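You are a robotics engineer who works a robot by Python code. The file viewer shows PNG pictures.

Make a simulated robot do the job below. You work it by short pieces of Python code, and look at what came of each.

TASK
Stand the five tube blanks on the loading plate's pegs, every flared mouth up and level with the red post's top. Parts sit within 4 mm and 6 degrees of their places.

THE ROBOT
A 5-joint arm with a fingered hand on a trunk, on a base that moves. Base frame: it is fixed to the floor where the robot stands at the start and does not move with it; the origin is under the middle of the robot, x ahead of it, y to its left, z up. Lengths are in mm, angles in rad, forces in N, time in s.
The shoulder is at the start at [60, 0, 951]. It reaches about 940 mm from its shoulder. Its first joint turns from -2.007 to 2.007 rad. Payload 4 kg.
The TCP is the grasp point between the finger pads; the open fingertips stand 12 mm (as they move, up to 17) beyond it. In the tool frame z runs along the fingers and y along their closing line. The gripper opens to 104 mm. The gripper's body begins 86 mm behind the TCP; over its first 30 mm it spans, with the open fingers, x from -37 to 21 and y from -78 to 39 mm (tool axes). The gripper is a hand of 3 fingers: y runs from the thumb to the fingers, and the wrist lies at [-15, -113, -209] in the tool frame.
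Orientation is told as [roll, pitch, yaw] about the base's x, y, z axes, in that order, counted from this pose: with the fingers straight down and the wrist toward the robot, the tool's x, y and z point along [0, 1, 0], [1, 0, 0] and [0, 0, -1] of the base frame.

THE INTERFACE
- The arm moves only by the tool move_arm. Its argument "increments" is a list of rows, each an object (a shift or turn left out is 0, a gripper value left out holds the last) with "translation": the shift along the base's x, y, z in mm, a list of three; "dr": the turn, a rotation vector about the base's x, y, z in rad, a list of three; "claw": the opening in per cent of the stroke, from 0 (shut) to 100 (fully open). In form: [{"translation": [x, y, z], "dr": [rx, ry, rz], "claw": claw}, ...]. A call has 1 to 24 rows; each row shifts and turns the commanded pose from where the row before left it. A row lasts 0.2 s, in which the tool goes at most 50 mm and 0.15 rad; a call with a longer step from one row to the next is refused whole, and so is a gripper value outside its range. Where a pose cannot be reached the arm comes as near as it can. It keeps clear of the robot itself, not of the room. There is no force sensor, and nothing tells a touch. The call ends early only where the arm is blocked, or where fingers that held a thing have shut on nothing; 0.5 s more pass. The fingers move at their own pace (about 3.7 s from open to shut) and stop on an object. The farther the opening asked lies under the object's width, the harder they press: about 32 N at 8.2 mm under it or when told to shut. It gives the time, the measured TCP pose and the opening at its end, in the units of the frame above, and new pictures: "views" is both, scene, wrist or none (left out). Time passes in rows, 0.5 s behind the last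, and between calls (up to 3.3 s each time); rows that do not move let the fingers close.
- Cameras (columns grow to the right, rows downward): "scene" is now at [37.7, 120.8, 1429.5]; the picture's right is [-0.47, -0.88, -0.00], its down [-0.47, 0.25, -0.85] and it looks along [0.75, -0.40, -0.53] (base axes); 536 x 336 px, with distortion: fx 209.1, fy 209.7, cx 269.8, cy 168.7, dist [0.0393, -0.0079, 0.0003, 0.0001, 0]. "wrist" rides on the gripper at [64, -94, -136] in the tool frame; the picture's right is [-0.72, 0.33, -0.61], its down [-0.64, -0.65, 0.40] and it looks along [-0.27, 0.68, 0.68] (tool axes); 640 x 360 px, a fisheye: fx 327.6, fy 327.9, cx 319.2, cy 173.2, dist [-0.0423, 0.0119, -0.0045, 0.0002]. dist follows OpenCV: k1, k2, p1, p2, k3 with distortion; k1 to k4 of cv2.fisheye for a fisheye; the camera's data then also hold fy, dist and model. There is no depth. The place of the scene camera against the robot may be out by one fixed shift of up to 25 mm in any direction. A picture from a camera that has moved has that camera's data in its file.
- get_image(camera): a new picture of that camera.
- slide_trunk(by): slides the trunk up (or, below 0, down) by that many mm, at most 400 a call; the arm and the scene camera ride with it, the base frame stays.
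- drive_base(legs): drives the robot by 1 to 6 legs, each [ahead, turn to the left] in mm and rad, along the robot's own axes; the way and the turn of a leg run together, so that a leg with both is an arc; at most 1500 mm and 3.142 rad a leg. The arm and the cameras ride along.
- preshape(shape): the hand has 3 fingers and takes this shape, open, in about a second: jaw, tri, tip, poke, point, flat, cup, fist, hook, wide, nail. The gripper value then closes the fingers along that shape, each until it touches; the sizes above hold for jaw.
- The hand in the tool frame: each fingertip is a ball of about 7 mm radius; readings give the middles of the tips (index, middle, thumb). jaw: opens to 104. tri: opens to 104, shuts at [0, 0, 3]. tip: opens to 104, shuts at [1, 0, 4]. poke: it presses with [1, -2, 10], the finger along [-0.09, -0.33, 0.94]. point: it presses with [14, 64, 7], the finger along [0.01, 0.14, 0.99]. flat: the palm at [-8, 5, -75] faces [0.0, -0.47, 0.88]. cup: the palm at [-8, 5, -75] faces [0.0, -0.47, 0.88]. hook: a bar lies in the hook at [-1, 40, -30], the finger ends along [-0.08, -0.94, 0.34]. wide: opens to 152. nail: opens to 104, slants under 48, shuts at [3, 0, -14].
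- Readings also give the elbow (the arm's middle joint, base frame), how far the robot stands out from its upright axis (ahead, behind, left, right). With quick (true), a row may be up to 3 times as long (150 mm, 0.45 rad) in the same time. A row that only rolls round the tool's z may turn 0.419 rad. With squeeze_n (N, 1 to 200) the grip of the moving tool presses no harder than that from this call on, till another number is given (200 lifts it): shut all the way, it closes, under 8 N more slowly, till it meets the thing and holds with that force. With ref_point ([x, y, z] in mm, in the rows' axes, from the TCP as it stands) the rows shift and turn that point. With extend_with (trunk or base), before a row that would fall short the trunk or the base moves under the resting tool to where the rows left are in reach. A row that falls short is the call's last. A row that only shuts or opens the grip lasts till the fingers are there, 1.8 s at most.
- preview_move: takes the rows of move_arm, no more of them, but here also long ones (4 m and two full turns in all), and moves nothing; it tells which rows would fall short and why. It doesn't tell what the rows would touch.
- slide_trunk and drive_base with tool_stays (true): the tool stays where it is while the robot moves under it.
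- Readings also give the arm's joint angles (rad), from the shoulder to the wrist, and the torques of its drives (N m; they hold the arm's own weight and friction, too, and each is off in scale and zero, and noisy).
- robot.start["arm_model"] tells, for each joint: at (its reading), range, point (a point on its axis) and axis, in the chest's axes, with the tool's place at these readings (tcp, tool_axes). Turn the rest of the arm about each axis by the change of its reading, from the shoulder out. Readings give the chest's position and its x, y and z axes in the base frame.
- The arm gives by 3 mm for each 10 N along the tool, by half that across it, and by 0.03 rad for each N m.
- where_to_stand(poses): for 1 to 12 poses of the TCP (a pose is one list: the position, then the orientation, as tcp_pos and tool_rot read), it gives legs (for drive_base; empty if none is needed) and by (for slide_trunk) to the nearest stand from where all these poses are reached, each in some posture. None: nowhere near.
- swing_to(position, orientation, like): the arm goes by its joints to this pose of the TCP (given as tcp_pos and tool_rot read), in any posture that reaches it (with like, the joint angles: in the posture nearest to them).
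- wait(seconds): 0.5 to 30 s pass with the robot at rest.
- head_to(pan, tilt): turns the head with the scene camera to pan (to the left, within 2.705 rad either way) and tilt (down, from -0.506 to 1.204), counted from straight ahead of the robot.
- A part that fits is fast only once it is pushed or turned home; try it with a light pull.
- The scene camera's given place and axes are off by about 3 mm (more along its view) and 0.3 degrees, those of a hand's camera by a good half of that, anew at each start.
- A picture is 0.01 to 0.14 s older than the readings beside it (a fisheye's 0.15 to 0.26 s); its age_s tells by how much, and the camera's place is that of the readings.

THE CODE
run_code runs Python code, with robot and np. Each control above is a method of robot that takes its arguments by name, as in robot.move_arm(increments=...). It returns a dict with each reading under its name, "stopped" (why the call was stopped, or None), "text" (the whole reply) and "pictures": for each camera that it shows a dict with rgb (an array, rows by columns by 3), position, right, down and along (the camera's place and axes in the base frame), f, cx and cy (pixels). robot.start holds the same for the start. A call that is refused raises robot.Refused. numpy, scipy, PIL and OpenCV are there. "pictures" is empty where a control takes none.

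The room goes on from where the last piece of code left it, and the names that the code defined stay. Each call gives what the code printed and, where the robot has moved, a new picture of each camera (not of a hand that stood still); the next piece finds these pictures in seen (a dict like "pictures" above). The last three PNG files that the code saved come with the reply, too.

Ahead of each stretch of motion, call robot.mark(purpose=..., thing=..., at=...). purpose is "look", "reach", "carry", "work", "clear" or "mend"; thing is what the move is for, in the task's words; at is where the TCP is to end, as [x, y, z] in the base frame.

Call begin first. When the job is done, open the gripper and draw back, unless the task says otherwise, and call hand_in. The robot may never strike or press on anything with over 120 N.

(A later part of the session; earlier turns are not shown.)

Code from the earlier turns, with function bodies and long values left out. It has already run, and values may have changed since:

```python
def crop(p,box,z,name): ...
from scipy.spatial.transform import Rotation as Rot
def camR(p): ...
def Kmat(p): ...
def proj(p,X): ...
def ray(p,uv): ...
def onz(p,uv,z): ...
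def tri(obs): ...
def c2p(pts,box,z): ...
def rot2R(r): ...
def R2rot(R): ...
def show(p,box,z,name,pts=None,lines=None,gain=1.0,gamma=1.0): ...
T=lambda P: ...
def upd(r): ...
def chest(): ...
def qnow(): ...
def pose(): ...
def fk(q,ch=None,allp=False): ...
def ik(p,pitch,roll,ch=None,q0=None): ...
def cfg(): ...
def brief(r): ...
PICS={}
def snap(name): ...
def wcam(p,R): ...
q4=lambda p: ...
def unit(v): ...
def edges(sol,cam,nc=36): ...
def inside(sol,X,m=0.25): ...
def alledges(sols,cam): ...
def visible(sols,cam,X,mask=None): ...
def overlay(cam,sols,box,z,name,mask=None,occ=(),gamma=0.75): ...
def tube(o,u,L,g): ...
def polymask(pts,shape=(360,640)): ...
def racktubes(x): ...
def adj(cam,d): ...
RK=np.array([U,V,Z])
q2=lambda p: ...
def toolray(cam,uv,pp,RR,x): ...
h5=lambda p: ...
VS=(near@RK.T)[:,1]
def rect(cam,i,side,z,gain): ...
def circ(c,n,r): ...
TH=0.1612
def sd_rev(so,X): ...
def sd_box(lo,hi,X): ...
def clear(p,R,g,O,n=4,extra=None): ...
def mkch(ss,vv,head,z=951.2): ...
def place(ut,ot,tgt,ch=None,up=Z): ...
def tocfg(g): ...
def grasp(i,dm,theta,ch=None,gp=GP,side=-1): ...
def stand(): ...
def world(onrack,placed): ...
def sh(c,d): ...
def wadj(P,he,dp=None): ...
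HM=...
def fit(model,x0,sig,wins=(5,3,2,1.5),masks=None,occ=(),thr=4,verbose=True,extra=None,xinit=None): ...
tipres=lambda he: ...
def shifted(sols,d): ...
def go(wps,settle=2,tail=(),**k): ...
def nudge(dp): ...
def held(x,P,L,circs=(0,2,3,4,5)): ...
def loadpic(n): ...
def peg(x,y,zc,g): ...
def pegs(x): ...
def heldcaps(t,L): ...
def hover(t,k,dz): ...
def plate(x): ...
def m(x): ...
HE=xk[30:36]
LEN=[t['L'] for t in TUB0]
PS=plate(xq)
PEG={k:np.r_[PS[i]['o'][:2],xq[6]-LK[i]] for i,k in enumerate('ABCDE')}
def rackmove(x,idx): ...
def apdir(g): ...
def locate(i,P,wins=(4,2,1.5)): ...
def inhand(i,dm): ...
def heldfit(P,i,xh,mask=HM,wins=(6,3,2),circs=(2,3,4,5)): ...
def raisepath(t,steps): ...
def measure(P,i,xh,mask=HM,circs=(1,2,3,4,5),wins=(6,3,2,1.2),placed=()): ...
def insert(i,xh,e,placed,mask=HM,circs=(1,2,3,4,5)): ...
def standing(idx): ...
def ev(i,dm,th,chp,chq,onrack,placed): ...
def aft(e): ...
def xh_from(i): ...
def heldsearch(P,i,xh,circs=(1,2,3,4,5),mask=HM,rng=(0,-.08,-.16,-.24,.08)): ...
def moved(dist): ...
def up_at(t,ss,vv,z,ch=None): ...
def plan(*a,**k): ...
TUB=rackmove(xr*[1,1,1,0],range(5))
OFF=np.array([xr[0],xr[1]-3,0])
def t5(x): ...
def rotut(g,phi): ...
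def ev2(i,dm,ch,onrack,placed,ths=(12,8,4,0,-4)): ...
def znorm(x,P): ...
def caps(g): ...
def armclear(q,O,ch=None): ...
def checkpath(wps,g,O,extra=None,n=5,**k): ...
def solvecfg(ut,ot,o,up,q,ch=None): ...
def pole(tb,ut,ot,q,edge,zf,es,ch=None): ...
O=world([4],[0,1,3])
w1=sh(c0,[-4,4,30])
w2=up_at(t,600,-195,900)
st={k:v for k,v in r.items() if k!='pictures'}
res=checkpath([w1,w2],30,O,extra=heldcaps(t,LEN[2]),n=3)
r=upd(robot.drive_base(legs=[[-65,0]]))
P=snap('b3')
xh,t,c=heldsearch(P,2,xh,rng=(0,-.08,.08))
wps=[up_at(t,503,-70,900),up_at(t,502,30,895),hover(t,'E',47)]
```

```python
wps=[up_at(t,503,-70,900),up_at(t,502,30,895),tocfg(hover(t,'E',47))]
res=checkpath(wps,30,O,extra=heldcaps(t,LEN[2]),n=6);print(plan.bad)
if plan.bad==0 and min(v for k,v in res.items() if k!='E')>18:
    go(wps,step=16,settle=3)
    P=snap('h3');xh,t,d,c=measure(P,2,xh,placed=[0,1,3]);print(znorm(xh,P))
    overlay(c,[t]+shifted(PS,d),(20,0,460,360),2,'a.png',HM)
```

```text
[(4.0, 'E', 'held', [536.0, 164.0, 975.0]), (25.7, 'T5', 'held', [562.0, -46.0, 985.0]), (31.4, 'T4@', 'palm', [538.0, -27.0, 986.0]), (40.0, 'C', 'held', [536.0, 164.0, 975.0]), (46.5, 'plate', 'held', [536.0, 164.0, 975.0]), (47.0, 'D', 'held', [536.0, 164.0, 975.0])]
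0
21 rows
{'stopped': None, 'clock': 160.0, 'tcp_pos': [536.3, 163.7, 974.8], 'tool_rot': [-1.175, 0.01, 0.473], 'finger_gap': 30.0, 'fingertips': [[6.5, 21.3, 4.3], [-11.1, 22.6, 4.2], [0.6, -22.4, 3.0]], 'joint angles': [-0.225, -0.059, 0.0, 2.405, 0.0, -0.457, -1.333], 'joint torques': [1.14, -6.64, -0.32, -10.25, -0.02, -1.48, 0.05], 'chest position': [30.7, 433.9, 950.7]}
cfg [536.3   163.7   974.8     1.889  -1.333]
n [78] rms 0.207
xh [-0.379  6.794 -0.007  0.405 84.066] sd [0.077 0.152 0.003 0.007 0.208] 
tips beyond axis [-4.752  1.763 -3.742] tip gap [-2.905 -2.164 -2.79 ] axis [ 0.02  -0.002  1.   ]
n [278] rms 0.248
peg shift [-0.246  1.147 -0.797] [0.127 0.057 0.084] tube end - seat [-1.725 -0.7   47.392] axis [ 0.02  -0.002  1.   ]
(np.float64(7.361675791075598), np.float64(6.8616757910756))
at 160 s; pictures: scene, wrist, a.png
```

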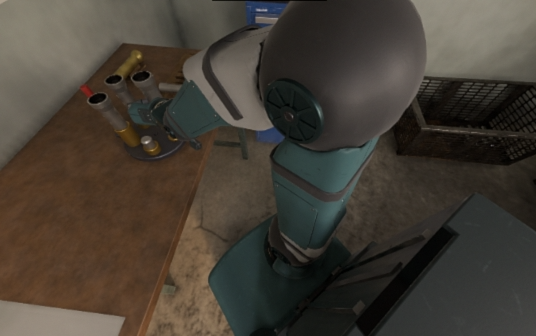

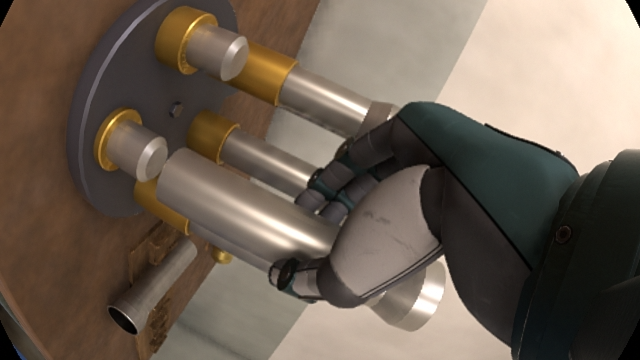

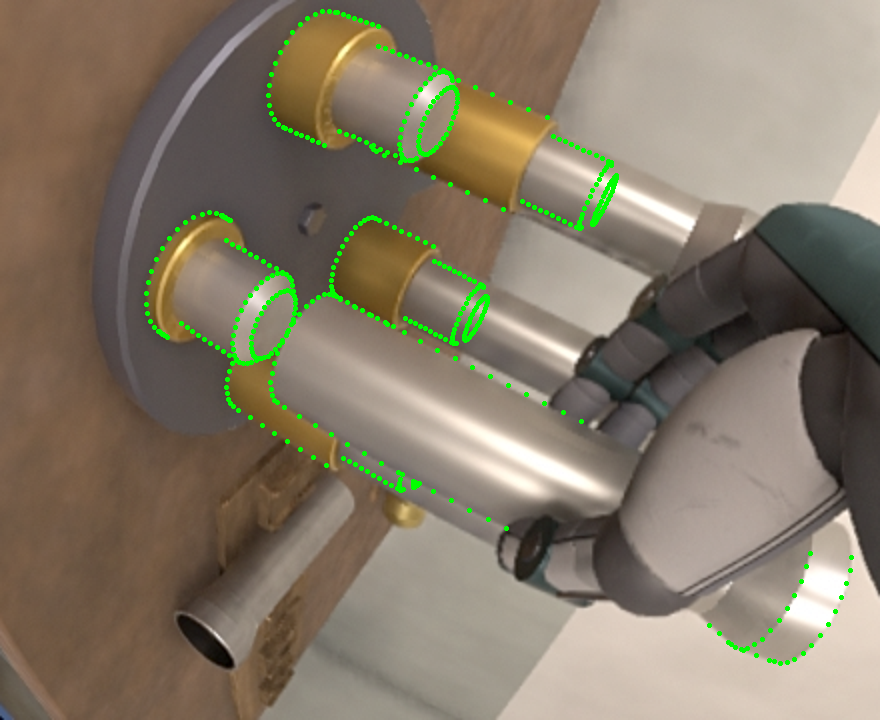

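```python
xm=np.array([-0.2,7.3,0.0,0.41,83.6]);tm=held(xm,P,LEN[2],(1,2,3,4,5))
w=tocfg(place(tm['ut'],tm['ot'],PEG['E']+d+[0,0,35]));print(w-cfg())
go([w],step=6,settle=3)
P=snap('h3b');xh,t,d,c=measure(P,2,xh,placed=[0,1,3]);print(znorm(xh,P))
overlay(c,[t]+shifted(PS,d),(70,80,290,260),4,'a.png',HM)
```

```text
[ -0.377   1.202 -12.687  -0.011   0.004]
7 rows
{'stopped': None, 'clock': 161.5, 'tcp_pos': [536.0, 166.2, 963.5], 'tool_rot': [-1.179, 0.0, 0.475], 'finger_gap': 30.0, 'fingertips': [[6.5, 21.3, 4.3], [-11.1, 21.0, 2.6], [0.7, -24.1, 2.7]], 'joint angles': [-0.229, -0.033, 0.0, 2.428, 0.0, -0.511, -1.326], 'joint torques': [1.2, -6.97, -0.17, -9.79, -0.06, -1.56, 0.02], 'chest position': [30.7, 433.9, 950.7]}
cfg [536.    166.2   963.5     1.884  -1.326]
n [76] rms 0.204
xh [-1.108  8.403  0.026  0.448 84.898] sd [0.103 0.232 0.004 0.008 0.268] 
tips beyond axis [-6.401 -0.759 -5.491] tip gap [-1.929 -2.724 -1.539] axis [-0.034  0.015  0.999]
n [227] rms 0.238
peg shift [ 0.382  0.246 -1.219] [0.136 0.058 0.081] tube end - seat [ 2.005 -0.417 35.132] axis [-0.034  0.015  0.999]
(np.float64(10.065586466046577), np.float64(7.8905864660465745))
at 162 s; pictures: scene, wrist, a.png
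```

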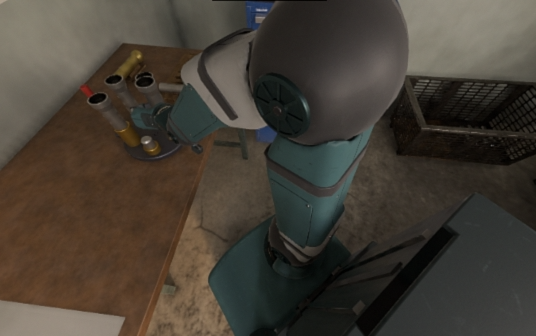

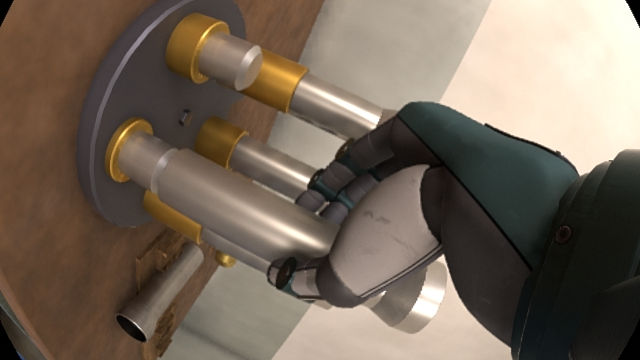

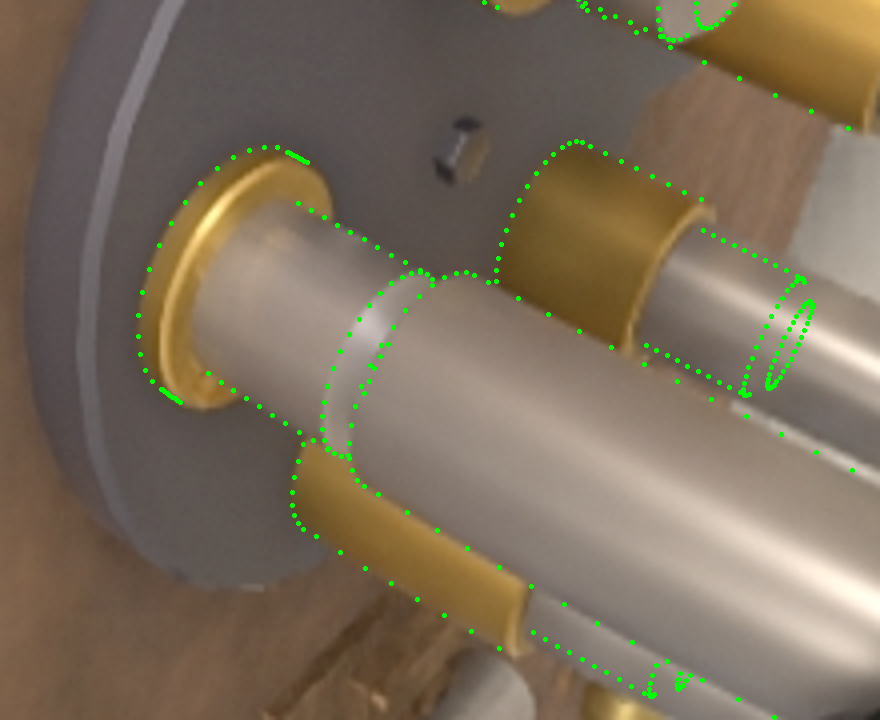

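```python
xm=np.array([-0.4,7.6,0.007,0.42,83.9]);tm=held(xm,P,LEN[2],(1,2,3,4,5));e=tm['o']-PEG['E']-d;print(e,tm['u'])
xh,t,c=insert(2,xm,e,[0,1,3])
overlay(c,[t]+shifted(PS,d),(20,0,460,360),2,'a.png',HM)
```

```text
[ 0.098  1.68  36.38 ] [-0.008  0.002  1.   ]
5 rows
{'stopped': None, 'clock': 162.6, 'tcp_pos': [535.2, 166.2, 950.3], 'tool_rot': [-1.177, 0.002, 0.473], 'finger_gap': 29.9, 'fingertips': [[6.5, 21.3, 4.3], [-11.1, 21.0, 2.6], [0.7, -24.1, 2.7]], 'joint angles': [-0.227, -0.002, 0.0, 2.438, 0.0, -0.555, -1.326], 'joint torques': [1.69, -7.3, -0.28, -9.27, -0.11, -1.66, -0.04], 'chest position': [30.8, 433.8, 950.7]}
cfg [535.2   166.2   950.3     1.881  -1.326]
n [79] rms 0.211
xh [-0.367  9.664  0.018  0.441 82.483] sd [0.109 0.237 0.004 0.008 0.283] 
tips beyond axis [-7.532 -1.982 -6.654] tip gap [-2.253 -3.468 -0.521] axis [-0.022  0.013  1.   ]
7 rows
{'stopped': None, 'clock': 164.2, 'tcp_pos': [537.1, 164.8, 929.2], 'tool_rot': [-1.179, 0.0, 0.473], 'finger_gap': 29.9, 'fingertips': [[6.5, 21.3, 4.3], [-11.1, 21.0, 2.6], [-1.4, -24.5, 2.8]], 'joint angles': [-0.227, 0.059, 0.0, 2.456, 0.0, -0.634, -1.326], 'joint torques': [1.24, -7.3, -0.13, -8.82, -0.01, -1.57, -0.03], 'chest position': [30.8, 433.9, 950.7]}
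cfg [537.1   164.8   929.2     1.881  -1.326]
n [68] rms 0.376
xh [-2.444  4.252  0.011  0.437 86.235] sd [0.097 0.218 0.005 0.011 0.289] 
tips beyond axis [-2.558  2.929 -0.77 ] tip gap [-1.311 -1.398 -3.083] axis [-0.018  0.013  1.   ]
end - seat [-0.809  1.39  -0.177]
at 164 s; pictures: scene, wrist, a.png
```

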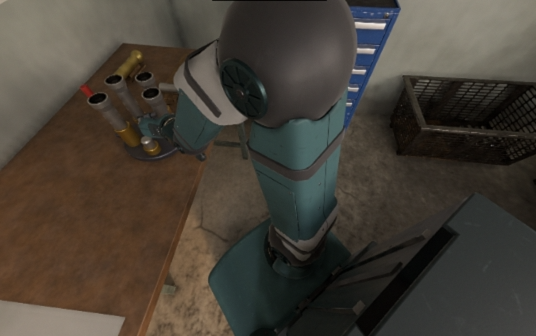

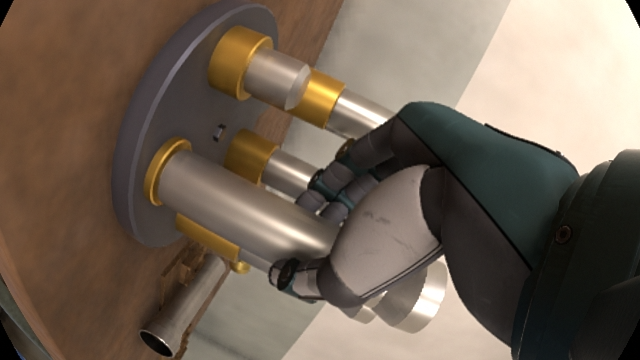

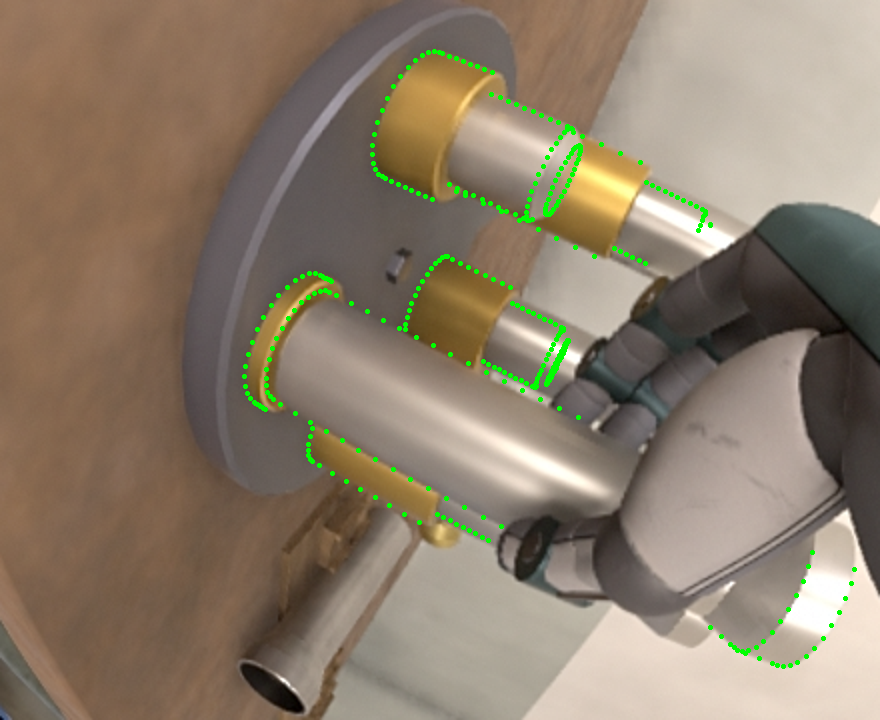

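```python
O=world([4],[0,1,2,3]);c0=cfg()
p,R=pose()
for gap in (30,45,55,60):
    print(gap,clear(p,R,gap,O,3))
back=-unit(np.r_[R[:2,2],0]);print(back)
for b,u in [(0,110),(15,110),(30,110)]:
    checkpath([sh(c0,back*b*.8+[0,0,u*.4]),sh(c0,back*b+[0,0,u])],55,O);print(plan.bad)
```

```text
30 [(-2.7, 'T3@', 'thumb'), (37.8, 'D', 'index'), (42.3, 'E', 'index')]
45 [(4.7, 'T3@', 'thumb'), (35.8, 'D', 'index'), (44.6, 'E', 'index')]
55 [(9.7, 'T3@', 'thumb'), (34.7, 'D', 'index'), (46.8, 'E', 'index')]
60 [(12.1, 'T3@', 'thumb'), (34.2, 'D', 'index'), (47.9, 'E', 'index')]
[-0.456  0.89  -0.   ]
[(4.2, 'T3@', 'thumb', [537.0, 165.0, 1000.0]), (42.1, 'D', 'index', [537.0, 165.0, 937.0]), (45.0, 'T4@', 'middle', [537.0, 165.0, 984.0]), (49.0, 'T2@', 'middle', [537.0, 165.0, 976.0]), (53.8, 'E', 'index', [537.0, 165.0, 937.0])]
0
[(7.7, 'T3@', 'middle', [531.0, 176.0, 983.0]), (41.1, 'D', 'index', [536.0, 167.0, 937.0]), (53.4, 'T4@', 'middle', [536.0, 167.0, 937.0]), (53.7, 'E', 'index', [536.0, 167.0, 937.0]), (54.6, 'T2@', 'middle', [532.0, 175.0, 967.0])]
0
[(10.5, 'T3@', 'thumb', [535.0, 169.0, 935.0]), (39.3, 'D', 'index', [535.0, 169.0, 935.0]), (52.8, 'E', 'index', [535.0, 169.0, 935.0]), (55.4, 'T4@', 'middle', [535.0, 169.0, 935.0]), (56.7, 'T2@', 'middle', [535.0, 169.0, 935.0])]
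0
at 164 s; pictures: none, as the robot has not moved
```

```python
for nm in ('u3','b3','h3'):
    tt=locate(4,PICS[nm]);print(nm,RK@tt['o'],RK@tt['u'])
print(RK@TUB[4]['o'],RK@TUB[4]['u'],OFF,VS)
cc=wadj(PICS['u3'],HE);overlay(cc,[TUB[4]],(0,0,260,200),4,'a.png',HM)
O5=world([4],[0,1,2,3]);Oh=world([],[0,1,2,3])
def evalstand(ch,th,dm=77,gp=[3,0,8]):
    g=grasp(4,dm,np.radians(th),ch,gp=np.array(gp,float))
    ph=np.degrees(np.arctan2(-g['ut'][2],-g['ut'][0]))
    pl=place(g['ut'],g['ot'],PEG['D'],ch)
    print(' th',th,'err %.1f'%g['err'],'q',g['q'],'phi %.1f'%ph,clear(g['p'],g['R'],33,Oh,2),clear(g['p'],g['R'],48,O5,2),min(armclear(g['q'],Oh,ch)))
    print('    place',pl['q'],clear(pl['p'],pl['R'],55,Oh,2),min(armclear(pl['q'],Oh,ch)))
    return g,pl
for dist in (0,-40,40):
    ch=moved(dist);print('dist',dist)
    for th in (4,10,16): evalstand(ch,th)
print('left');ch=mkch(250,510,0)
for th in (4,10): evalstand(ch,th)
```

```text
n [126] rms 0.244
tube shift [ 0.638 -1.987  1.105  0.001] [0.138 0.127 0.154 0.001]
u3 [ 695.497 -160.626  843.229] [-1.     0.02  -0.009]
n [120] rms 0.264
tube shift [ 0.946 -1.33   2.377 -0.002] [0.304 0.227 0.212 0.002]
b3 [ 695.902 -160.226  844.501] [-1.     0.022 -0.009]
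n [119] rms 0.3
tube shift [ 3.644 -3.619 -0.376  0.01 ] [0.584 0.801 0.295 0.005]
h3 [ 698.213 -162.035  841.748] [-1.     0.01  -0.009]
[ 695.185 -158.61   842.124] [-1.     0.02  -0.009] [-0.567  7.592  0.   ] [-132.566 -202.068 -271.677 -341.272 -410.548]
dist 0
 th 4 err 0.0 q [0.1   0.677 1.512 0.15  0.919] phi 34.4 [(-0.1, 'cr2', 'index'), (2.5, 'cr1', 'thumb')] [(-0.6, 'cr2', 'index'), (2.2, 'rackbase', 'middle')] (61.3, 'T4@', 'arm')
    place [-0.368  0.014  2.331 -0.307 -1.179] [(28.5, 'T2@', 'middle'), (29.0, 'T3@', 'thumb')] (152.7, 'T3@', 'arm')
 th 10 err 0.0 q [0.1   0.722 1.36  0.401 0.902] phi 28.6 [(-2.7, 'cr2', 'index'), (1.8, 'rackbase', 'middle')] [(-3.9, 'cr2', 'index'), (0.5, 'rackbase', 'middle')] (62.4, 'T4@', 'arm')
    place [-0.373  0.025  2.384 -0.447 -1.252] [(28.4, 'T3@', 'thumb'), (30.8, 'T2@', 'middle')] (158.0, 'T3@', 'arm')
 th 16 err 0.0 q [0.099 0.802 1.161 0.669 0.873] phi 22.3 [(-5.3, 'cr2', 'index'), (1.1, 'rackbase', 'middle')] [(-6.8, 'cr2', 'index'), (-1.0, 'rackbase', 'middle')] (71.4, 'T4@', 'arm')
    place [-0.377  0.051  2.434 -0.608 -1.326] [(27.9, 'T3@', 'thumb'), (33.2, 'T2@', 'middle')] (164.3, 'T3@', 'arm')
dist -40
 th 4 err 0.0 q [0.095 0.787 1.316 0.231 0.927] phi 34.9 [(-0.1, 'cr2', 'index'), (2.4, 'cr1', 'thumb')] [(-0.6, 'cr2', 'index'), (2.1, 'rackbase', 'middle')] (62.4, 'T4@', 'arm')
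    place [-0.342  0.114  2.206 -0.276 -1.173] [(27.6, 'T2@', 'middle'), (29.8, 'T3@', 'thumb')] (154.2, 'T3@', 'arm')
 th 10 err 0.0 q [0.095 0.848 1.137 0.495 0.91 ] phi 29.0 [(-2.7, 'cr2', 'index'), (1.7, 'rackbase', 'middle')] [(-3.9, 'cr2', 'index'), (0.4, 'rackbase', 'middle')] (62.9, 'T4@', 'arm')
    place [-0.346  0.123  2.26  -0.415 -1.247] [(29.2, 'T3@', 'thumb'), (29.9, 'T2@', 'middle')] (159.6, 'T3@', 'arm')
 th 16 err 0.0 q [0.094 0.958 0.88  0.792 0.881] phi 22.6 [(-5.3, 'cr2', 'index'), (1.0, 'rackbase', 'middle')] [(-6.7, 'cr2', 'index'), (-1.0, 'rackbase', 'middle')] (70.6, 'T4@', 'arm')
    place [-0.35   0.144  2.311 -0.574 -1.323] [(28.7, 'T3@', 'thumb'), (32.3, 'T2@', 'middle')] (166.0, 'T3@', 'arm')
dist 40
 th 4 err 0.0 q [0.106 0.576 1.685 0.084 0.909] phi 33.9 [(-0.1, 'cr2', 'index'), (2.5, 'cr1', 'thumb')] [(-0.6, 'cr2', 'index'), (2.4, 'rackbase', 'middle')] (60.2, 'T4@', 'arm')
    place [-0.398 -0.091  2.451 -0.328 -1.185] [(28.0, 'T3@', 'thumb'), (29.5, 'T2@', 'middle')] (151.0, 'T3@', 'arm')
 th 10 err 0.0 q [0.106 0.613 1.549 0.326 0.894] phi 28.2 [(-2.7, 'cr2', 'index'), (1.9, 'rackbase', 'middle')] [(-3.9, 'cr2', 'index'), (0.6, 'rackbase', 'middle')] (61.8, 'T4@', 'arm')
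    place [-0.403 -0.077  2.502 -0.469 -1.257] [(27.4, 'T3@', 'thumb'), (31.8, 'T2@', 'middle')] (156.2, 'T3@', 'arm')
 th 16 err 0.0 q [0.105 0.677 1.379 0.579 0.865] phi 22.0 [(-5.4, 'cr2', 'index'), (1.2, 'rackbase', 'middle')] [(-6.8, 'cr2', 'index'), (-0.9, 'rackbase', 'middle')] (71.7, 'T4@', 'arm')
    place [-0.407 -0.047  2.552 -0.632 -1.33 ] [(27.0, 'T3@', 'thumb'), (34.3, 'T2@', 'middle')] (162.3, 'T3@', 'arm')
left
 th 4 err 0.0 q [1.112 0.886 1.05  0.54  0.613] phi 20.4 [(-0.4, 'cr2', 'index'), (3.1, 'cr1', 'thumb')] [(-0.9, 'cr2', 'index'), (3.5, 'cr1', 'thumb')] (32.3, 'T3@', 'arm')
    place [ 0.748  0.046  2.47  -0.664 -1.35 ] [(24.9, 'T2@', 'middle'), (29.0, 'A', 'middle')] (158.9, 'table', 'arm')
 th 10 err 0.0 q [1.112 0.985 0.825 0.786 0.605] phi 16.9 [(-3.0, 'cr2', 'index'), (4.8, 'rackbase', 'middle')] [(-4.3, 'cr2', 'index'), (3.5, 'rackbase', 'middle')] (36.2, 'T3@', 'arm')
    place [ 0.746  0.07   2.493 -0.758 -1.388] [(25.9, 'T2@', 'middle'), (29.9, 'A', 'middle')] (146.8, 'table', 'arm')
at 164 s; pictures: a.png
```

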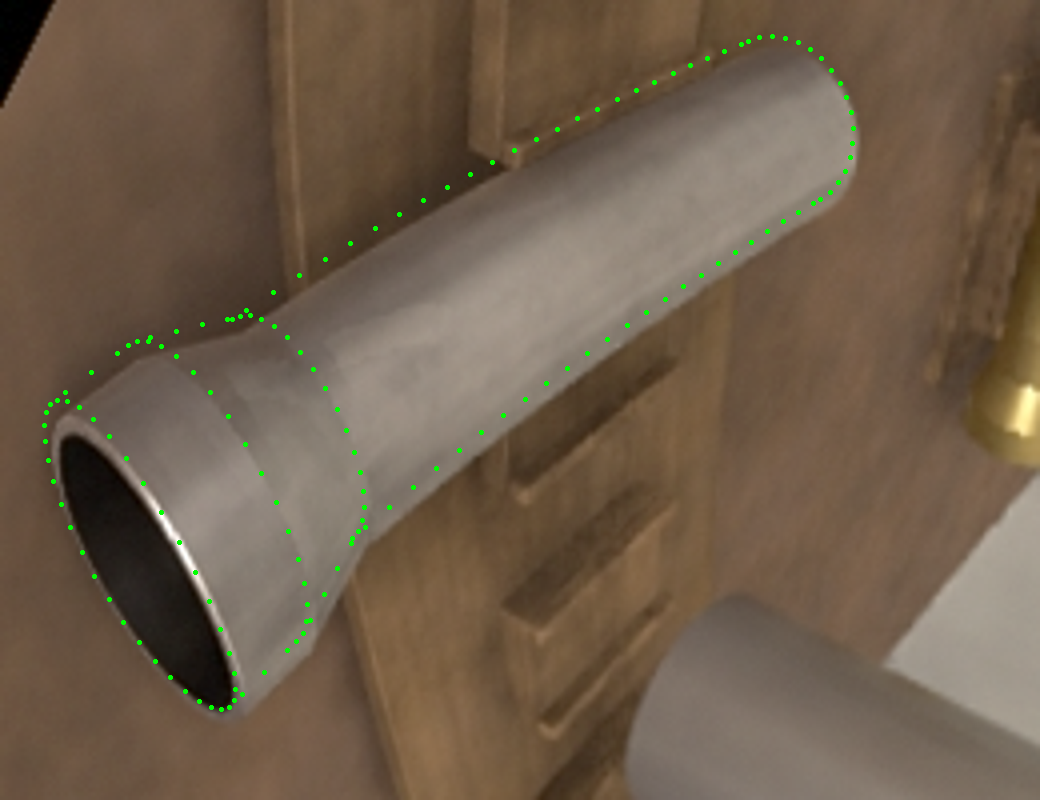

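```python
print(st['stands out'],st['trunk travel left (down, up)'],st['head pan, tilt'])
def after(legs):
    cp,cR=chest();cp=cp.copy();h=np.arctan2(cR[1,0],cR[0,0]);tr=[]
    for a,b in legs:
        for _ in range(50):
            h+=b/100;cp[:2]+=a/50*np.array([np.cos(h),np.sin(h)]);h+=b/100;tr.append(np.r_[(RK@cp)[:2],h-TH])
    return (cp,Rot.from_rotvec([0,0,h]).as_matrix()),np.array(tr)
legs=[[-110,0],[0,0.95],[165,0]]
ch,tr=after(legs);print(tr[[49,99,149]],RK@(ch[0]+ch[1]@[60,0,0]))
g,pl=evalstand(ch,2,77,[3,0,8.3])
tg=dict(ut=g['ut'],ot=g['ot']);cg=tocfg(g);ex=heldcaps(tg,LEN[4])
print('approach');checkpath([sh(cg,apdir(g)*40),sh(cg,[0,0,140])],48,O5,start=cg,ch=ch);print(plan.bad)
for nm,wps in {'over':[sh(cg,[0,0,60]),up_at(tg,600,-110,1010,ch),up_at(tg,610,-40,1024,ch),up_at(tg,622,69,1024,ch),up_at(tg,610,115,985,ch),up_at(tg,604,133,904,ch)],
   'front':[sh(cg,[0,0,50]),up_at(tg,540,-120,960,ch),up_at(tg,497,20,960,ch),up_at(tg,500,105,960,ch),up_at(tg,560,140,940,ch),up_at(tg,604,133,904,ch)]}.items():
    print(nm);checkpath(wps,30,Oh,extra=ex,start=sh(cg,[0,0,30]),ch=ch,n=7);print(plan.bad)
```

```text
[594.0, 286.0, 326.0, 326.0] [-464.0, 526.0] [-0.648, 1.0]
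[[ 23.5   502.332  -0.801]
 [ 23.5   502.332   0.149]
 [186.677 526.794   0.149]] [246.014 535.689 950.7  ]
 th 2 err 0.0 q [1.27  0.962 0.921 0.558 0.602] phi 20.9 [(0.7, 'cr2', 'index'), (2.6, 'cr1', 'thumb')] [(0.5, 'cr2', 'index'), (2.8, 'cr1', 'thumb')] (23.7, 'T3@', 'arm')
    place [ 0.927  0.095  2.399 -0.634 -1.344] [(24.3, 'T2@', 'middle'), (28.4, 'A', 'middle')] (160.9, 'table', 'arm')
approach
[(6.7, 'T5', 'middle', [633.0, -57.0, 856.0]), (8.3, 'cr2', 'index', [633.0, -57.0, 856.0]), (9.9, 'cr1', 'thumb', [633.0, -57.0, 856.0]), (14.8, 'rackbase', 'middle', [633.0, -57.0, 856.0]), (23.8, 'table', 'middle', [633.0, -57.0, 856.0])]
0
over
[(3.9, 'D', 'held', [573.0, 235.0, 983.0]), (6.8, 'T4@', 'held', [607.0, 92.0, 1103.0]), (23.8, 'T2@', 'held', [590.0, 203.0, 1086.0]), (24.8, 'T3@', 'held', [590.0, 203.0, 1086.0]), (25.9, 'cr1', 'held', [633.0, -56.0, 886.0]), (26.6, 'T1@', 'held', [605.0, 139.0, 1103.0]), (27.8, 'cr2', 'held', [633.0, -56.0, 886.0])]
0
front
[(3.9, 'D', 'held', [573.0, 235.0, 983.0]), (18.8, 'T3@', 'held', [479.0, 157.0, 1039.0]), (25.9, 'cr1', 'held', [633.0, -56.0, 886.0]), (27.8, 'cr2', 'held', [633.0, -56.0, 886.0]), (28.1, 'T2@', 'middle', [573.0, 235.0, 983.0]), (35.4, 'rackbase', 'held', [633.0, -56.0, 886.0]), (38.5, 'T4@', 'index', [507.0, 49.0, 1039.0])]
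0
at 164 s; pictures: none, as the robot has not moved
```

```python
import cv2
from PIL import Image
s_=PICS['b3']['s']
def floorpt(s_,u,v,z=0):
    n=cv2.undistortPoints(np.array([[[u,v]]],float),np.array([[209.1,0,269.8],[0,209.7,168.7],[0,0,1]]),np.array([0.0393,-0.0079,0.0003,0.0001,0]))[0,0]
    d=np.array(s_['right'])*n[0]+np.array(s_['down'])*n[1]+np.array(s_['along']);o=np.array(s_['position']);return RK@(o+d*(z-o[2])/d[2])
for uv in [(175,287),(172,272),(245,158),(215,143)]: print(uv,floorpt(s_,*uv))
Image.fromarray(s_['rgb']).resize((1340,840),Image.LANCZOS).save('a.png')
print(list(PICS))
for k,v in PICS.items():
    if isinstance(v,dict) and 's' in v: print(k,np.round(RK@np.array(v['s']['along']),2),end='; ')
```

```text
(175, 287) [741.065 481.759   0.   ]
(172, 272) [787.262 410.486   0.   ]
(245, 158) [ 514.399 -456.215    0.   ]
(215, 143) [ 796.741 -579.183    0.   ]
['p1', 'p2', 'p3', 'p4', 'p5', 'p6', 'p7', 'p8', 'p9', 'p10', 'p11', 'p12', 'p13', 'p14', 'p15', 'p16', 'p17', 'p18', 'p19', 'p20', 'ins', 'p21', 'p22', 'p23', 'p24', 'p25', 'p26', 'p27', 'p28', 'p29', 'p30', 'p31', 'p32', 'p33', 'p34', 'p35', 'p36', 'p37', 'p38', 'p39', 'p40', 'p41', 'p42', 'p43', 'p44', 'l3', 'u3', 'b3', 'h3', 'h3b']
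p1 [ 0.67 -0.51 -0.53]; p2 [ 0.67 -0.51 -0.53]; p3 [ 0.42 -0.34 -0.84]; p4 [ 0.42 -0.34 -0.84]; p5 [ 0.42 -0.34 -0.84]; p6 [ 0.42 -0.34 -0.84]; p7 [ 0.42 -0.34 -0.84]; p8 [ 0.42 -0.34 -0.84]; p9 [ 0.42 -0.34 -0.84]; p10 [ 0.42 -0.34 -0.84]; p11 [ 0.42 -0.34 -0.84]; p12 [ 0.42 -0.34 -0.84]; p13 [ 0.42 -0.34 -0.84]; p14 [ 0.42 -0.34 -0.84]; p15 [ 0.42 -0.34 -0.84]; p16 [ 0.42 -0.34 -0.84]; p17 [ 0.42 -0.34 -0.84]; p18 [ 0.42 -0.34 -0.84]; p19 [ 0.42 -0.34 -0.84]; p20 [ 0.42 -0.34 -0.84]; ins [ 0.07 -0.54 -0.84]; p21 [ 0.42 -0.34 -0.84]; p22 [ 0.52 -0.14 -0.84]; p23 [ 0.52 -0.14 -0.84]; p24 [ 0.52 -0.14 -0.84]; p25 [ 0.52 -0.14 -0.84]; p26 [ 0.52 -0.14 -0.84]; p27 [ 0.52 -0.14 -0.84]; p28 [ 0.52 -0.14 -0.84]; p29 [ 0.52 -0.14 -0.84]; p30 [ 0.07 -0.54 -0.84]; p31 [ 0.07 -0.54 -0.84]; p32 [ 0.07 -0.54 -0.84]; p33 [ 0.07 -0.54 -0.84]; p34 [ 0.07 -0.54 -0.84]; p35 [ 0.07 -0.54 -0.84]; p36 [ 0.07 -0.54 -0.84]; p37 [ 0.07 -0.54 -0.84]; p38 [ 0.07 -0.54 -0.84]; p39 [ 0.07 -0.54 -0.84]; p40 [ 0.07 -0.54 -0.84]; p41 [ 0.07 -0.54 -0.84]; p42 [ 0.07 -0.54 -0.84]; p43 [ 0.07 -0.54 -0.84]; p44 [ 0.07 -0.54 -0.84]; l3 [ 0.07 -0.54 -0.84]; u3 [ 0.07 -0.54 -0.84]; b3 [ 0.07 -0.54 -0.84]; h3 [ 0.07 -0.54 -0.84]; h3b [ 0.07 -0.54 -0.84];
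at 164 s; pictures: a.png
```

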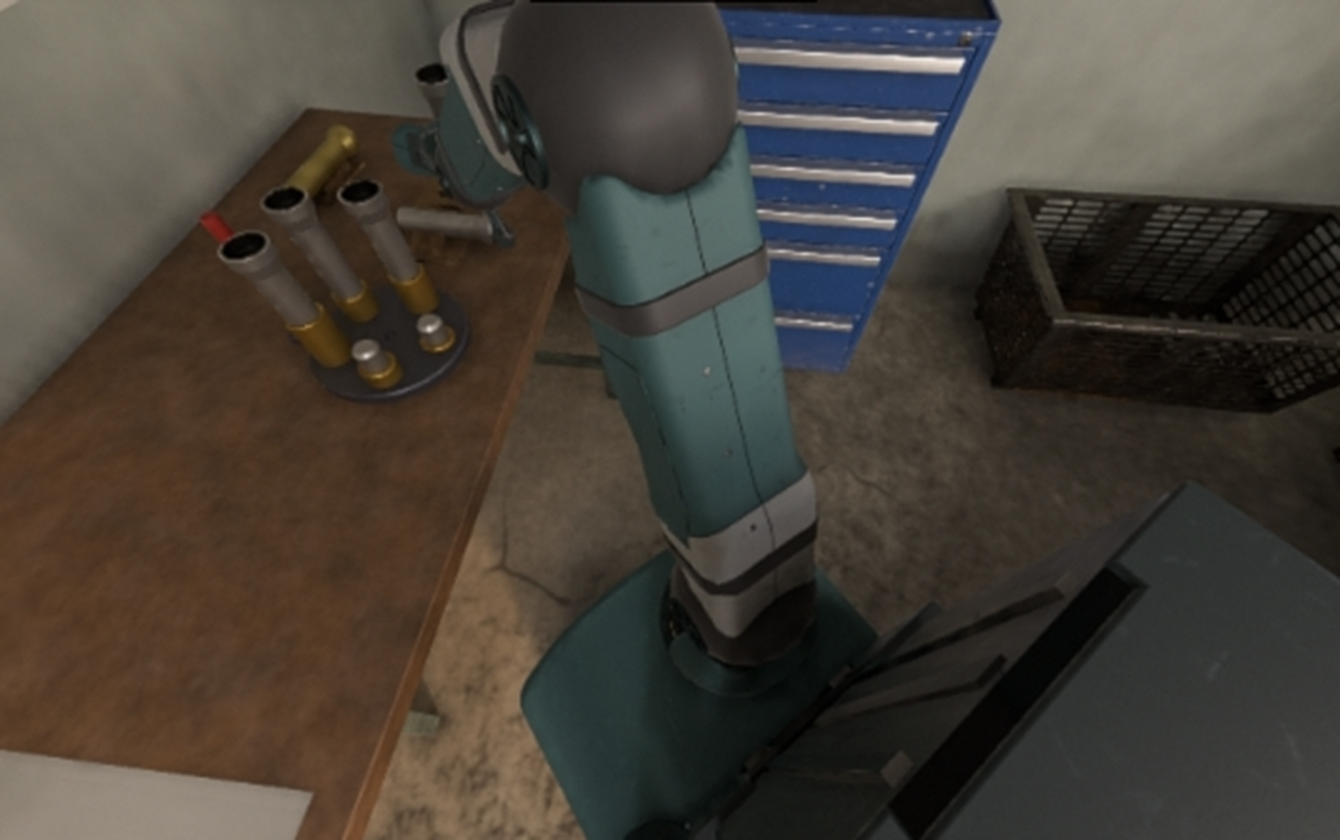

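```python
c0=cfg();wps=[sh(c0,back*26+[0,0,40]),sh(c0,back*42+[0,0,105])]
res=checkpath(wps,55,O5);print(plan.bad)
if plan.bad==0:
    robot.mark(purpose='clear',thing='tube blank (166 mm) on its peg',at=[float(v) for v in wps[-1][:3]])
    rows,_=plan(wps,step=22,claw=53)
    r=upd(robot.move_arm(increments=[{'claw':53}]+rows));brief(r)
    robot.mark(purpose='look',thing='floor behind the robot, before moving the base',at=[float(v) for v in cfg()[:3]])
    r=upd(robot.head_to(pan=2.1,tilt=0.9))
```

```text
[(10.5, 'T3@', 'thumb', [535.0, 169.0, 935.0]), (39.0, 'D', 'index', [535.0, 169.0, 935.0]), (52.6, 'E', 'index', [535.0, 169.0, 935.0]), (55.6, 'T4@', 'middle', [535.0, 169.0, 935.0]), (56.8, 'T2@', 'middle', [535.0, 169.0, 935.0])]
0
{'stopped': None, 'clock': 167.2, 'tcp_pos': [517.0, 203.1, 1035.8], 'tool_rot': [-1.18, 0.001, 0.531], 'finger_gap': 54.8, 'fingertips': [[6.6, 33.7, 4.0], [-11.1, 35.1, 4.0], [0.4, -36.4, 3.1]], 'joint angles': [-0.283, -0.283, 0.0, 2.417, 0.0, -0.255, -1.33], 'joint torques': [1.48, -3.29, -0.18, -8.83, -0.01, -1.07, 0.12], 'chest position': [30.5, 434.0, 950.7]}
at 170 s; pictures: scene, wrist
```

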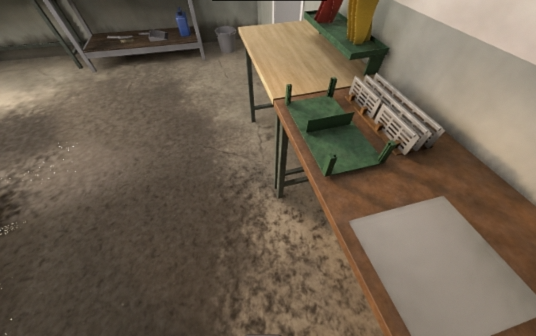

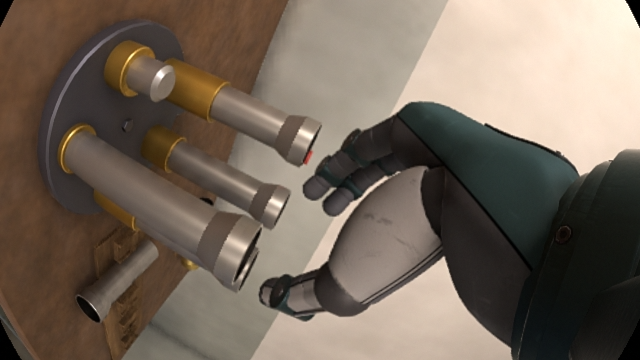

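```python
P=snap('r3');s_=P['s']
for uv in [(350,222),(328,176),(385,162),(444,197),(394,335)]: print(uv,floorpt(s_,*uv,z=816))
c=wadj(P,HE);S4=standing([0,1,2,3])
d=fit(lambda d:[(c,shifted(PS,d))],[0,0,0],[2,2,1],wins=(4,2.5,1.5),masks=[HM],occ=S4);print(d)
overlay(c,shifted(S4,d),(20,0,380,330),3,'a.png',HM)
ch,tr=after(legs);q=qnow();worst=[]
for s1,v1,h in tr[::5]:
    Rr=Rot.from_rotvec([0,0,h+TH]).as_matrix();cc=(np.array([s1,v1,951])@RK,Rr);p,R=fk(q,cc);worst.append((clear(p,R,55,O5,1)[0],(RK@p).round().tolist()))
print(min(worst),worst[-1])
```

```text
(350, 222) [503.262 864.923 816.   ]
(328, 176) [ 514.456 1034.606  816.   ]
(385, 162) [ 737.04  1037.616  816.   ]
(444, 197) [825.433 864.285 816.   ]
(394, 335) [464.559 613.408 816.   ]
n [201] rms 0.196
[-0.184 -0.031  0.74 ]
((37.2, 'T3@', 'index'), [540.0, 119.0, 1036.0]) ((191.1, 'table', 'cam'), [680.0, 706.0, 1036.0])
at 170 s; pictures: a.png
```

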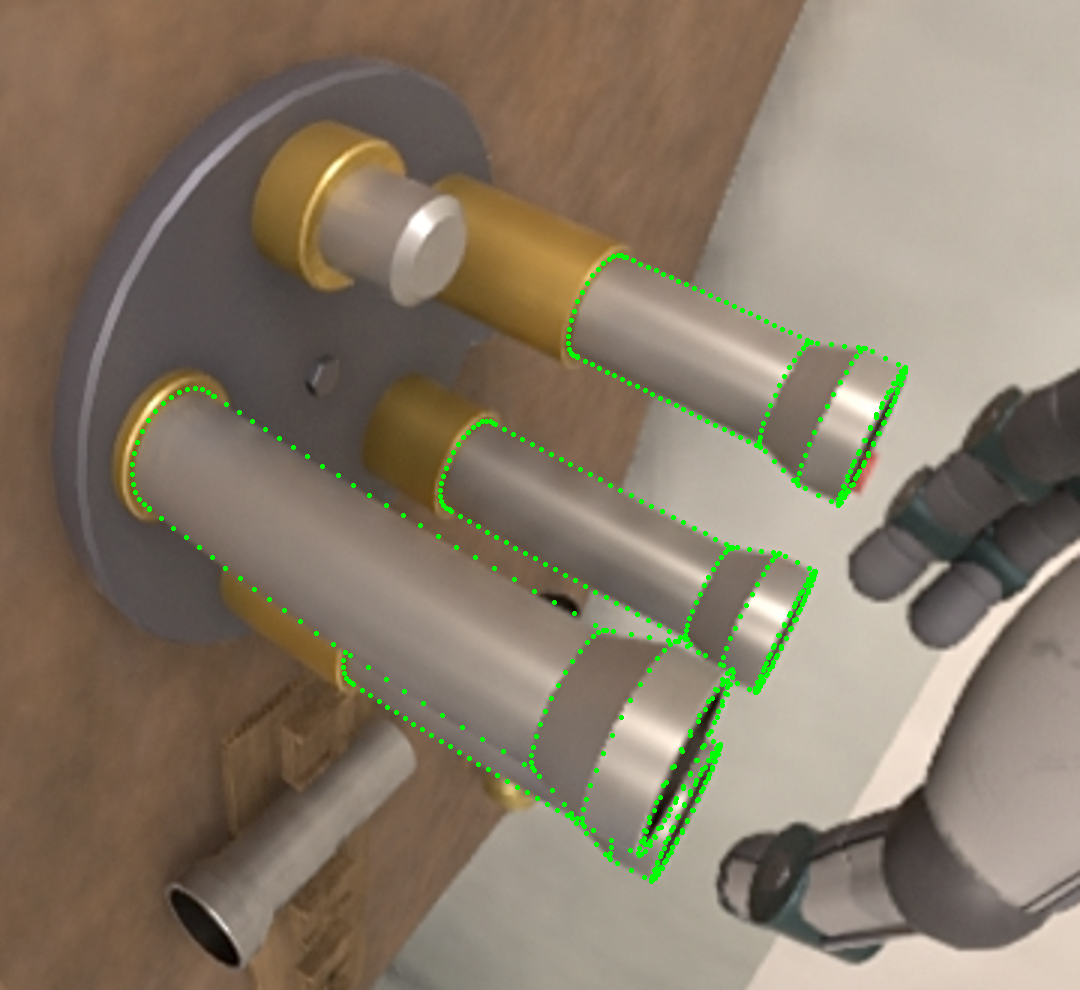

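```python
robot.mark(purpose='reach',thing='last tube blank (150 mm) on the rack',at=[float(v) for v in g['p']])
r=upd(robot.drive_base(legs=legs));brief(r);print(r['text'][:200]);print(stand())
r=upd(robot.head_to(pan=-1.0,tilt=0.85))
P=snap('d5')
g,pl=evalstand(chest(),2,77,[3,0,8.3])
```

```text
{'stopped': None, 'clock': 174.7, 'tcp_pos': [567.8, 813.3, 1034.6], 'tool_rot': [-1.18, 0.003, 1.483], 'finger_gap': 54.8, 'fingertips': [[6.6, 33.7, 4.0], [-11.1, 35.1, 4.0], [0.4, -36.4, 3.1]], 'joint angles': [-0.283, -0.281, 0.0, 2.419, 0.0, -0.257, -1.33], 'joint torques': [1.4, -3.43, -0.25, -8.96, -0.03, -1.03, 0.1], 'chest position': [97.7, 551.3, 952.8]}
clock: 174.7
tcp_pos: [567.8, 813.3, 1034.6]
tool_rot: [-1.18, 0.003, 1.483]
finger_gap: 54.8
shape: jaw
fingertips: [[6.6, 33.7, 4.0], [-11.1, 35.1, 4.0], [0.4, -36.4, 3.1]]
joint angles: [-0.283, -0
(array([184.919, 528.471, 952.8  ]), np.float64(0.1507469469173462), array([244.236, 537.482, 952.83 ]))
 th 2 err 0.0 q [1.271 0.974 0.904 0.562 0.603] phi 21.0 [(0.7, 'cr2', 'index'), (2.6, 'cr1', 'thumb')] [(0.5, 'cr2', 'index'), (2.8, 'cr1', 'thumb')] (23.5, 'T3@', 'arm')
    place [ 0.929  0.106  2.393 -0.638 -1.344] [(24.3, 'T2@', 'middle'), (28.4, 'A', 'middle')] (161.1, 'table', 'arm')
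at 178 s; pictures: scene, wrist
```

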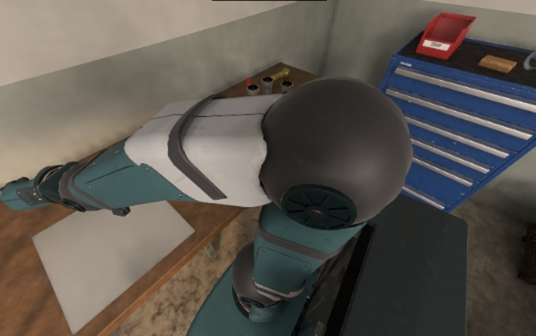

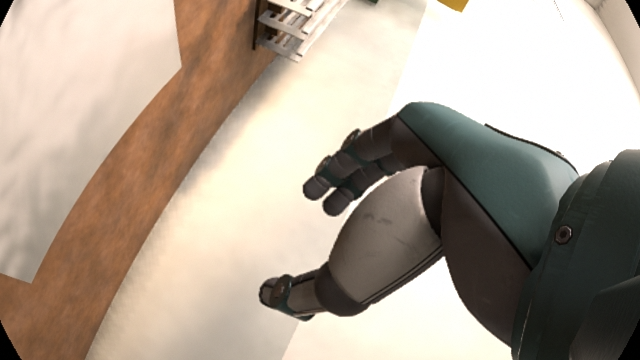

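```python
cg=tocfg(g);c0=cfg();pre=sh(cg,apdir(g)*50)
def mix(svz,f): return np.r_[np.array(svz,float)@RK,c0[3:]+(cg[3:]-c0[3:])*f]
wps=[mix([715,400,1070],.35),mix([665,90,1075],.75),mix([630,-100,1050],.97),mix([622,-155,970],1),pre]
res=checkpath(wps,50,O5,n=7);print(plan.bad)
rows,_=plan(wps,claw=47);print(len(rows))
pv=robot.preview_move(increments=rows[:24]);print(pv['text'][:400])
```

```text
47 x IK trouble [ 608.123  698.236 1052.648    1.953   -1.082] [-0.015 -0.327  2.34  -0.061 -1.082]
[(33.2, 'T5', 'middle', [634.0, -58.0, 898.0]), (45.6, 'T4@', 'thumb', [639.0, 52.0, 1062.0]), (46.6, 'cr2', 'middle', [634.0, -58.0, 898.0]), (51.6, 'cr1', 'thumb', [634.0, -58.0, 898.0]), (51.9, 'T1@', 'thumb', [640.0, 99.0, 1069.0]), (52.8, 'T2@', 'thumb', [642.0, 195.0, 1075.0]), (54.9, 'T3@', 'arm', [634.0, -58.0, 898.0])]
47
9 x IK trouble [ 606.527  703.347 1051.916    1.949   -1.093] [-0.027 -0.327  2.345 -0.069 -1.093]
29
would fall short: row 3, 4, 5, 6, 7, 8, 9, 10, 11, 12, 13, 14, 15, 16, 17, 18, 21 (row 3: joint 2 at its end (1 is at the shoulder); short by 36.0 mm and 0.122 rad; another posture of the arm reaches the last pose; with extend_with the robot looks for a place from which the rows are in reach)
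fingertips at the last pose, as now bent (base frame): [[654.0, -17.0, 1052.0], [638.0, -22.0, 1047.0], [6
at 178 s; pictures: scene, wrist
```

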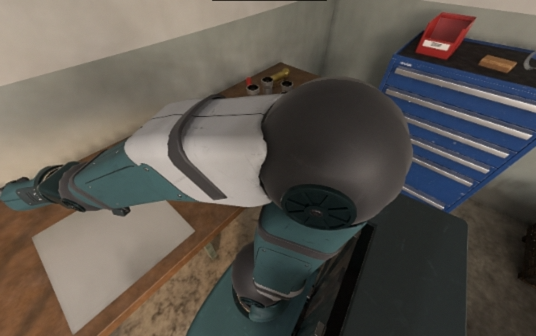

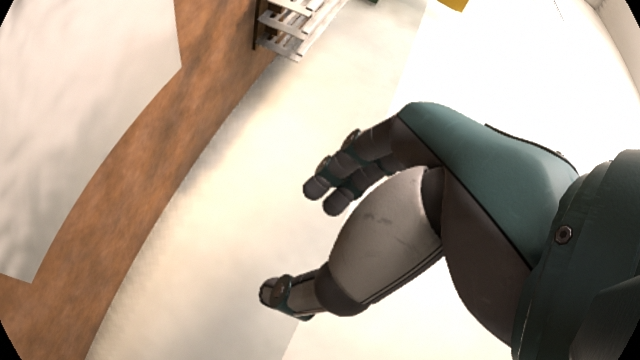

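```python
wA=mix([640,-70,1058],.97)
_,pth=plan([wA],start=pre,step=8,rstep=.04,ease=False);q1=pth[-1][2];q0=qnow();print(q1)
def qcfg(q): return np.r_[fk(q)[0],q[1:4].sum(),q[4]]
wps=[]
for f in (.2,.4,.6,.8):
    q=q0+(q1-q0)*f;ff=f**2.2;q[1]=q0[1]+(q1[1]-q0[1])*ff;q[2]=q0[2]+(q1[2]-q0[2])*f**1.35;q[3]=c0[3]+(wA[3]-c0[3])*f**1.3-q[1]-q[2];wps.append(qcfg(q));print(RK@wps[-1][:3],q)
wps+=[wA,mix([622,-153,975],1),pre]
res=checkpath(wps,50,O5,n=7);print(plan.bad)
rows,_=plan(wps,claw=47);print(len(rows))
pv=robot.preview_move(increments=rows[:24]);print(pv['text'][:300])
```

```text
[1.187 0.641 0.902 0.88  0.545]
[ 738.976  587.188 1062.793] [ 0.01  -0.254  2.246 -0.044 -0.955]
[ 765.584  449.96  1101.257] [ 0.305 -0.158  1.979  0.225 -0.58 ]
[ 766.013  295.244 1129.182] [ 0.599  0.019  1.658  0.484 -0.205]
[ 731.639  118.825 1123.704] [0.893 0.283 1.297 0.707 0.17 ]
[(33.2, 'T5', 'middle', [634.0, -58.0, 898.0]), (46.6, 'cr2', 'middle', [634.0, -58.0, 898.0]), (48.9, 'T4@', 'thumb', [642.0, 26.0, 1054.0]), (51.6, 'cr1', 'thumb', [634.0, -58.0, 898.0]), (54.9, 'T3@', 'arm', [634.0, -58.0, 898.0]), (57.0, 'rackbase', 'middle', [634.0, -58.0, 898.0]), (61.4, 'T1@', 'thumb', [648.0, 61.0, 1072.0])]
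0
30
every row is in reach
fingertips at the last pose, as now bent (base frame): [[664.0, 24.0, 1068.0], [649.0, 18.0, 1062.0], [637.0, 89.0, 1066.0]]
at 178 s; pictures: scene, wrist
```

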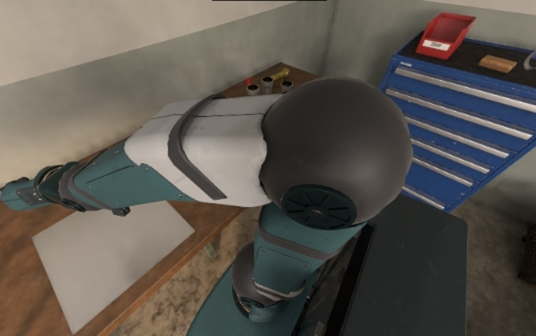

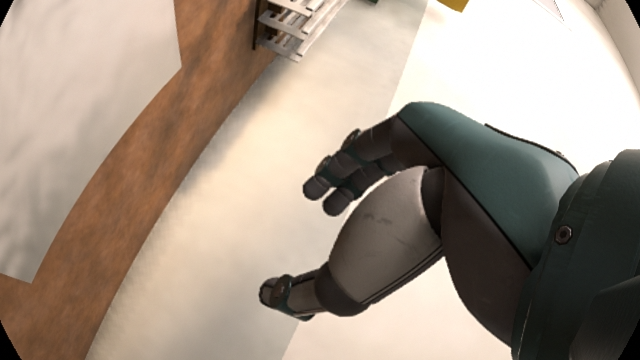

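```python
go(wps,claw=47,settle=3)
P=snap('g5');tt=locate(4,P,(6,3,1.5));print(RK@tt['o'],RK@tt['u'])
c=wadj(P,HE);overlay(c,[tt],(120,60,520,360),2.5 if False else 2,'a.png',HM)
```

```text
33 rows
{'stopped': None, 'clock': 184.9, 'tcp_pos': [632.6, -58.8, 899.0], 'tool_rot': [0.373, 0.033, -1.431], 'finger_gap': 48.3, 'fingertips': [[6.6, 30.9, 4.6], [-10.8, 31.1, 4.2], [0.4, -31.5, 3.1]], 'joint angles': [1.274, 0.946, 0.0, 0.808, 0.0, 0.686, 0.602], 'joint torques': [1.12, -16.63, -0.32, -9.84, -0.02, -0.61, 0.05], 'chest position': [98.0, 551.2, 952.8]}
cfg [632.6   -58.8   899.      2.44    0.602]
n [87] rms 0.197
tube shift [-0.009 -0.594  0.406 -0.001] [0.076 0.097 0.195 0.002]
[ 695.079 -159.262  842.53 ] [-1.     0.021 -0.009]
at 185 s; pictures: scene, wrist, a.png
```

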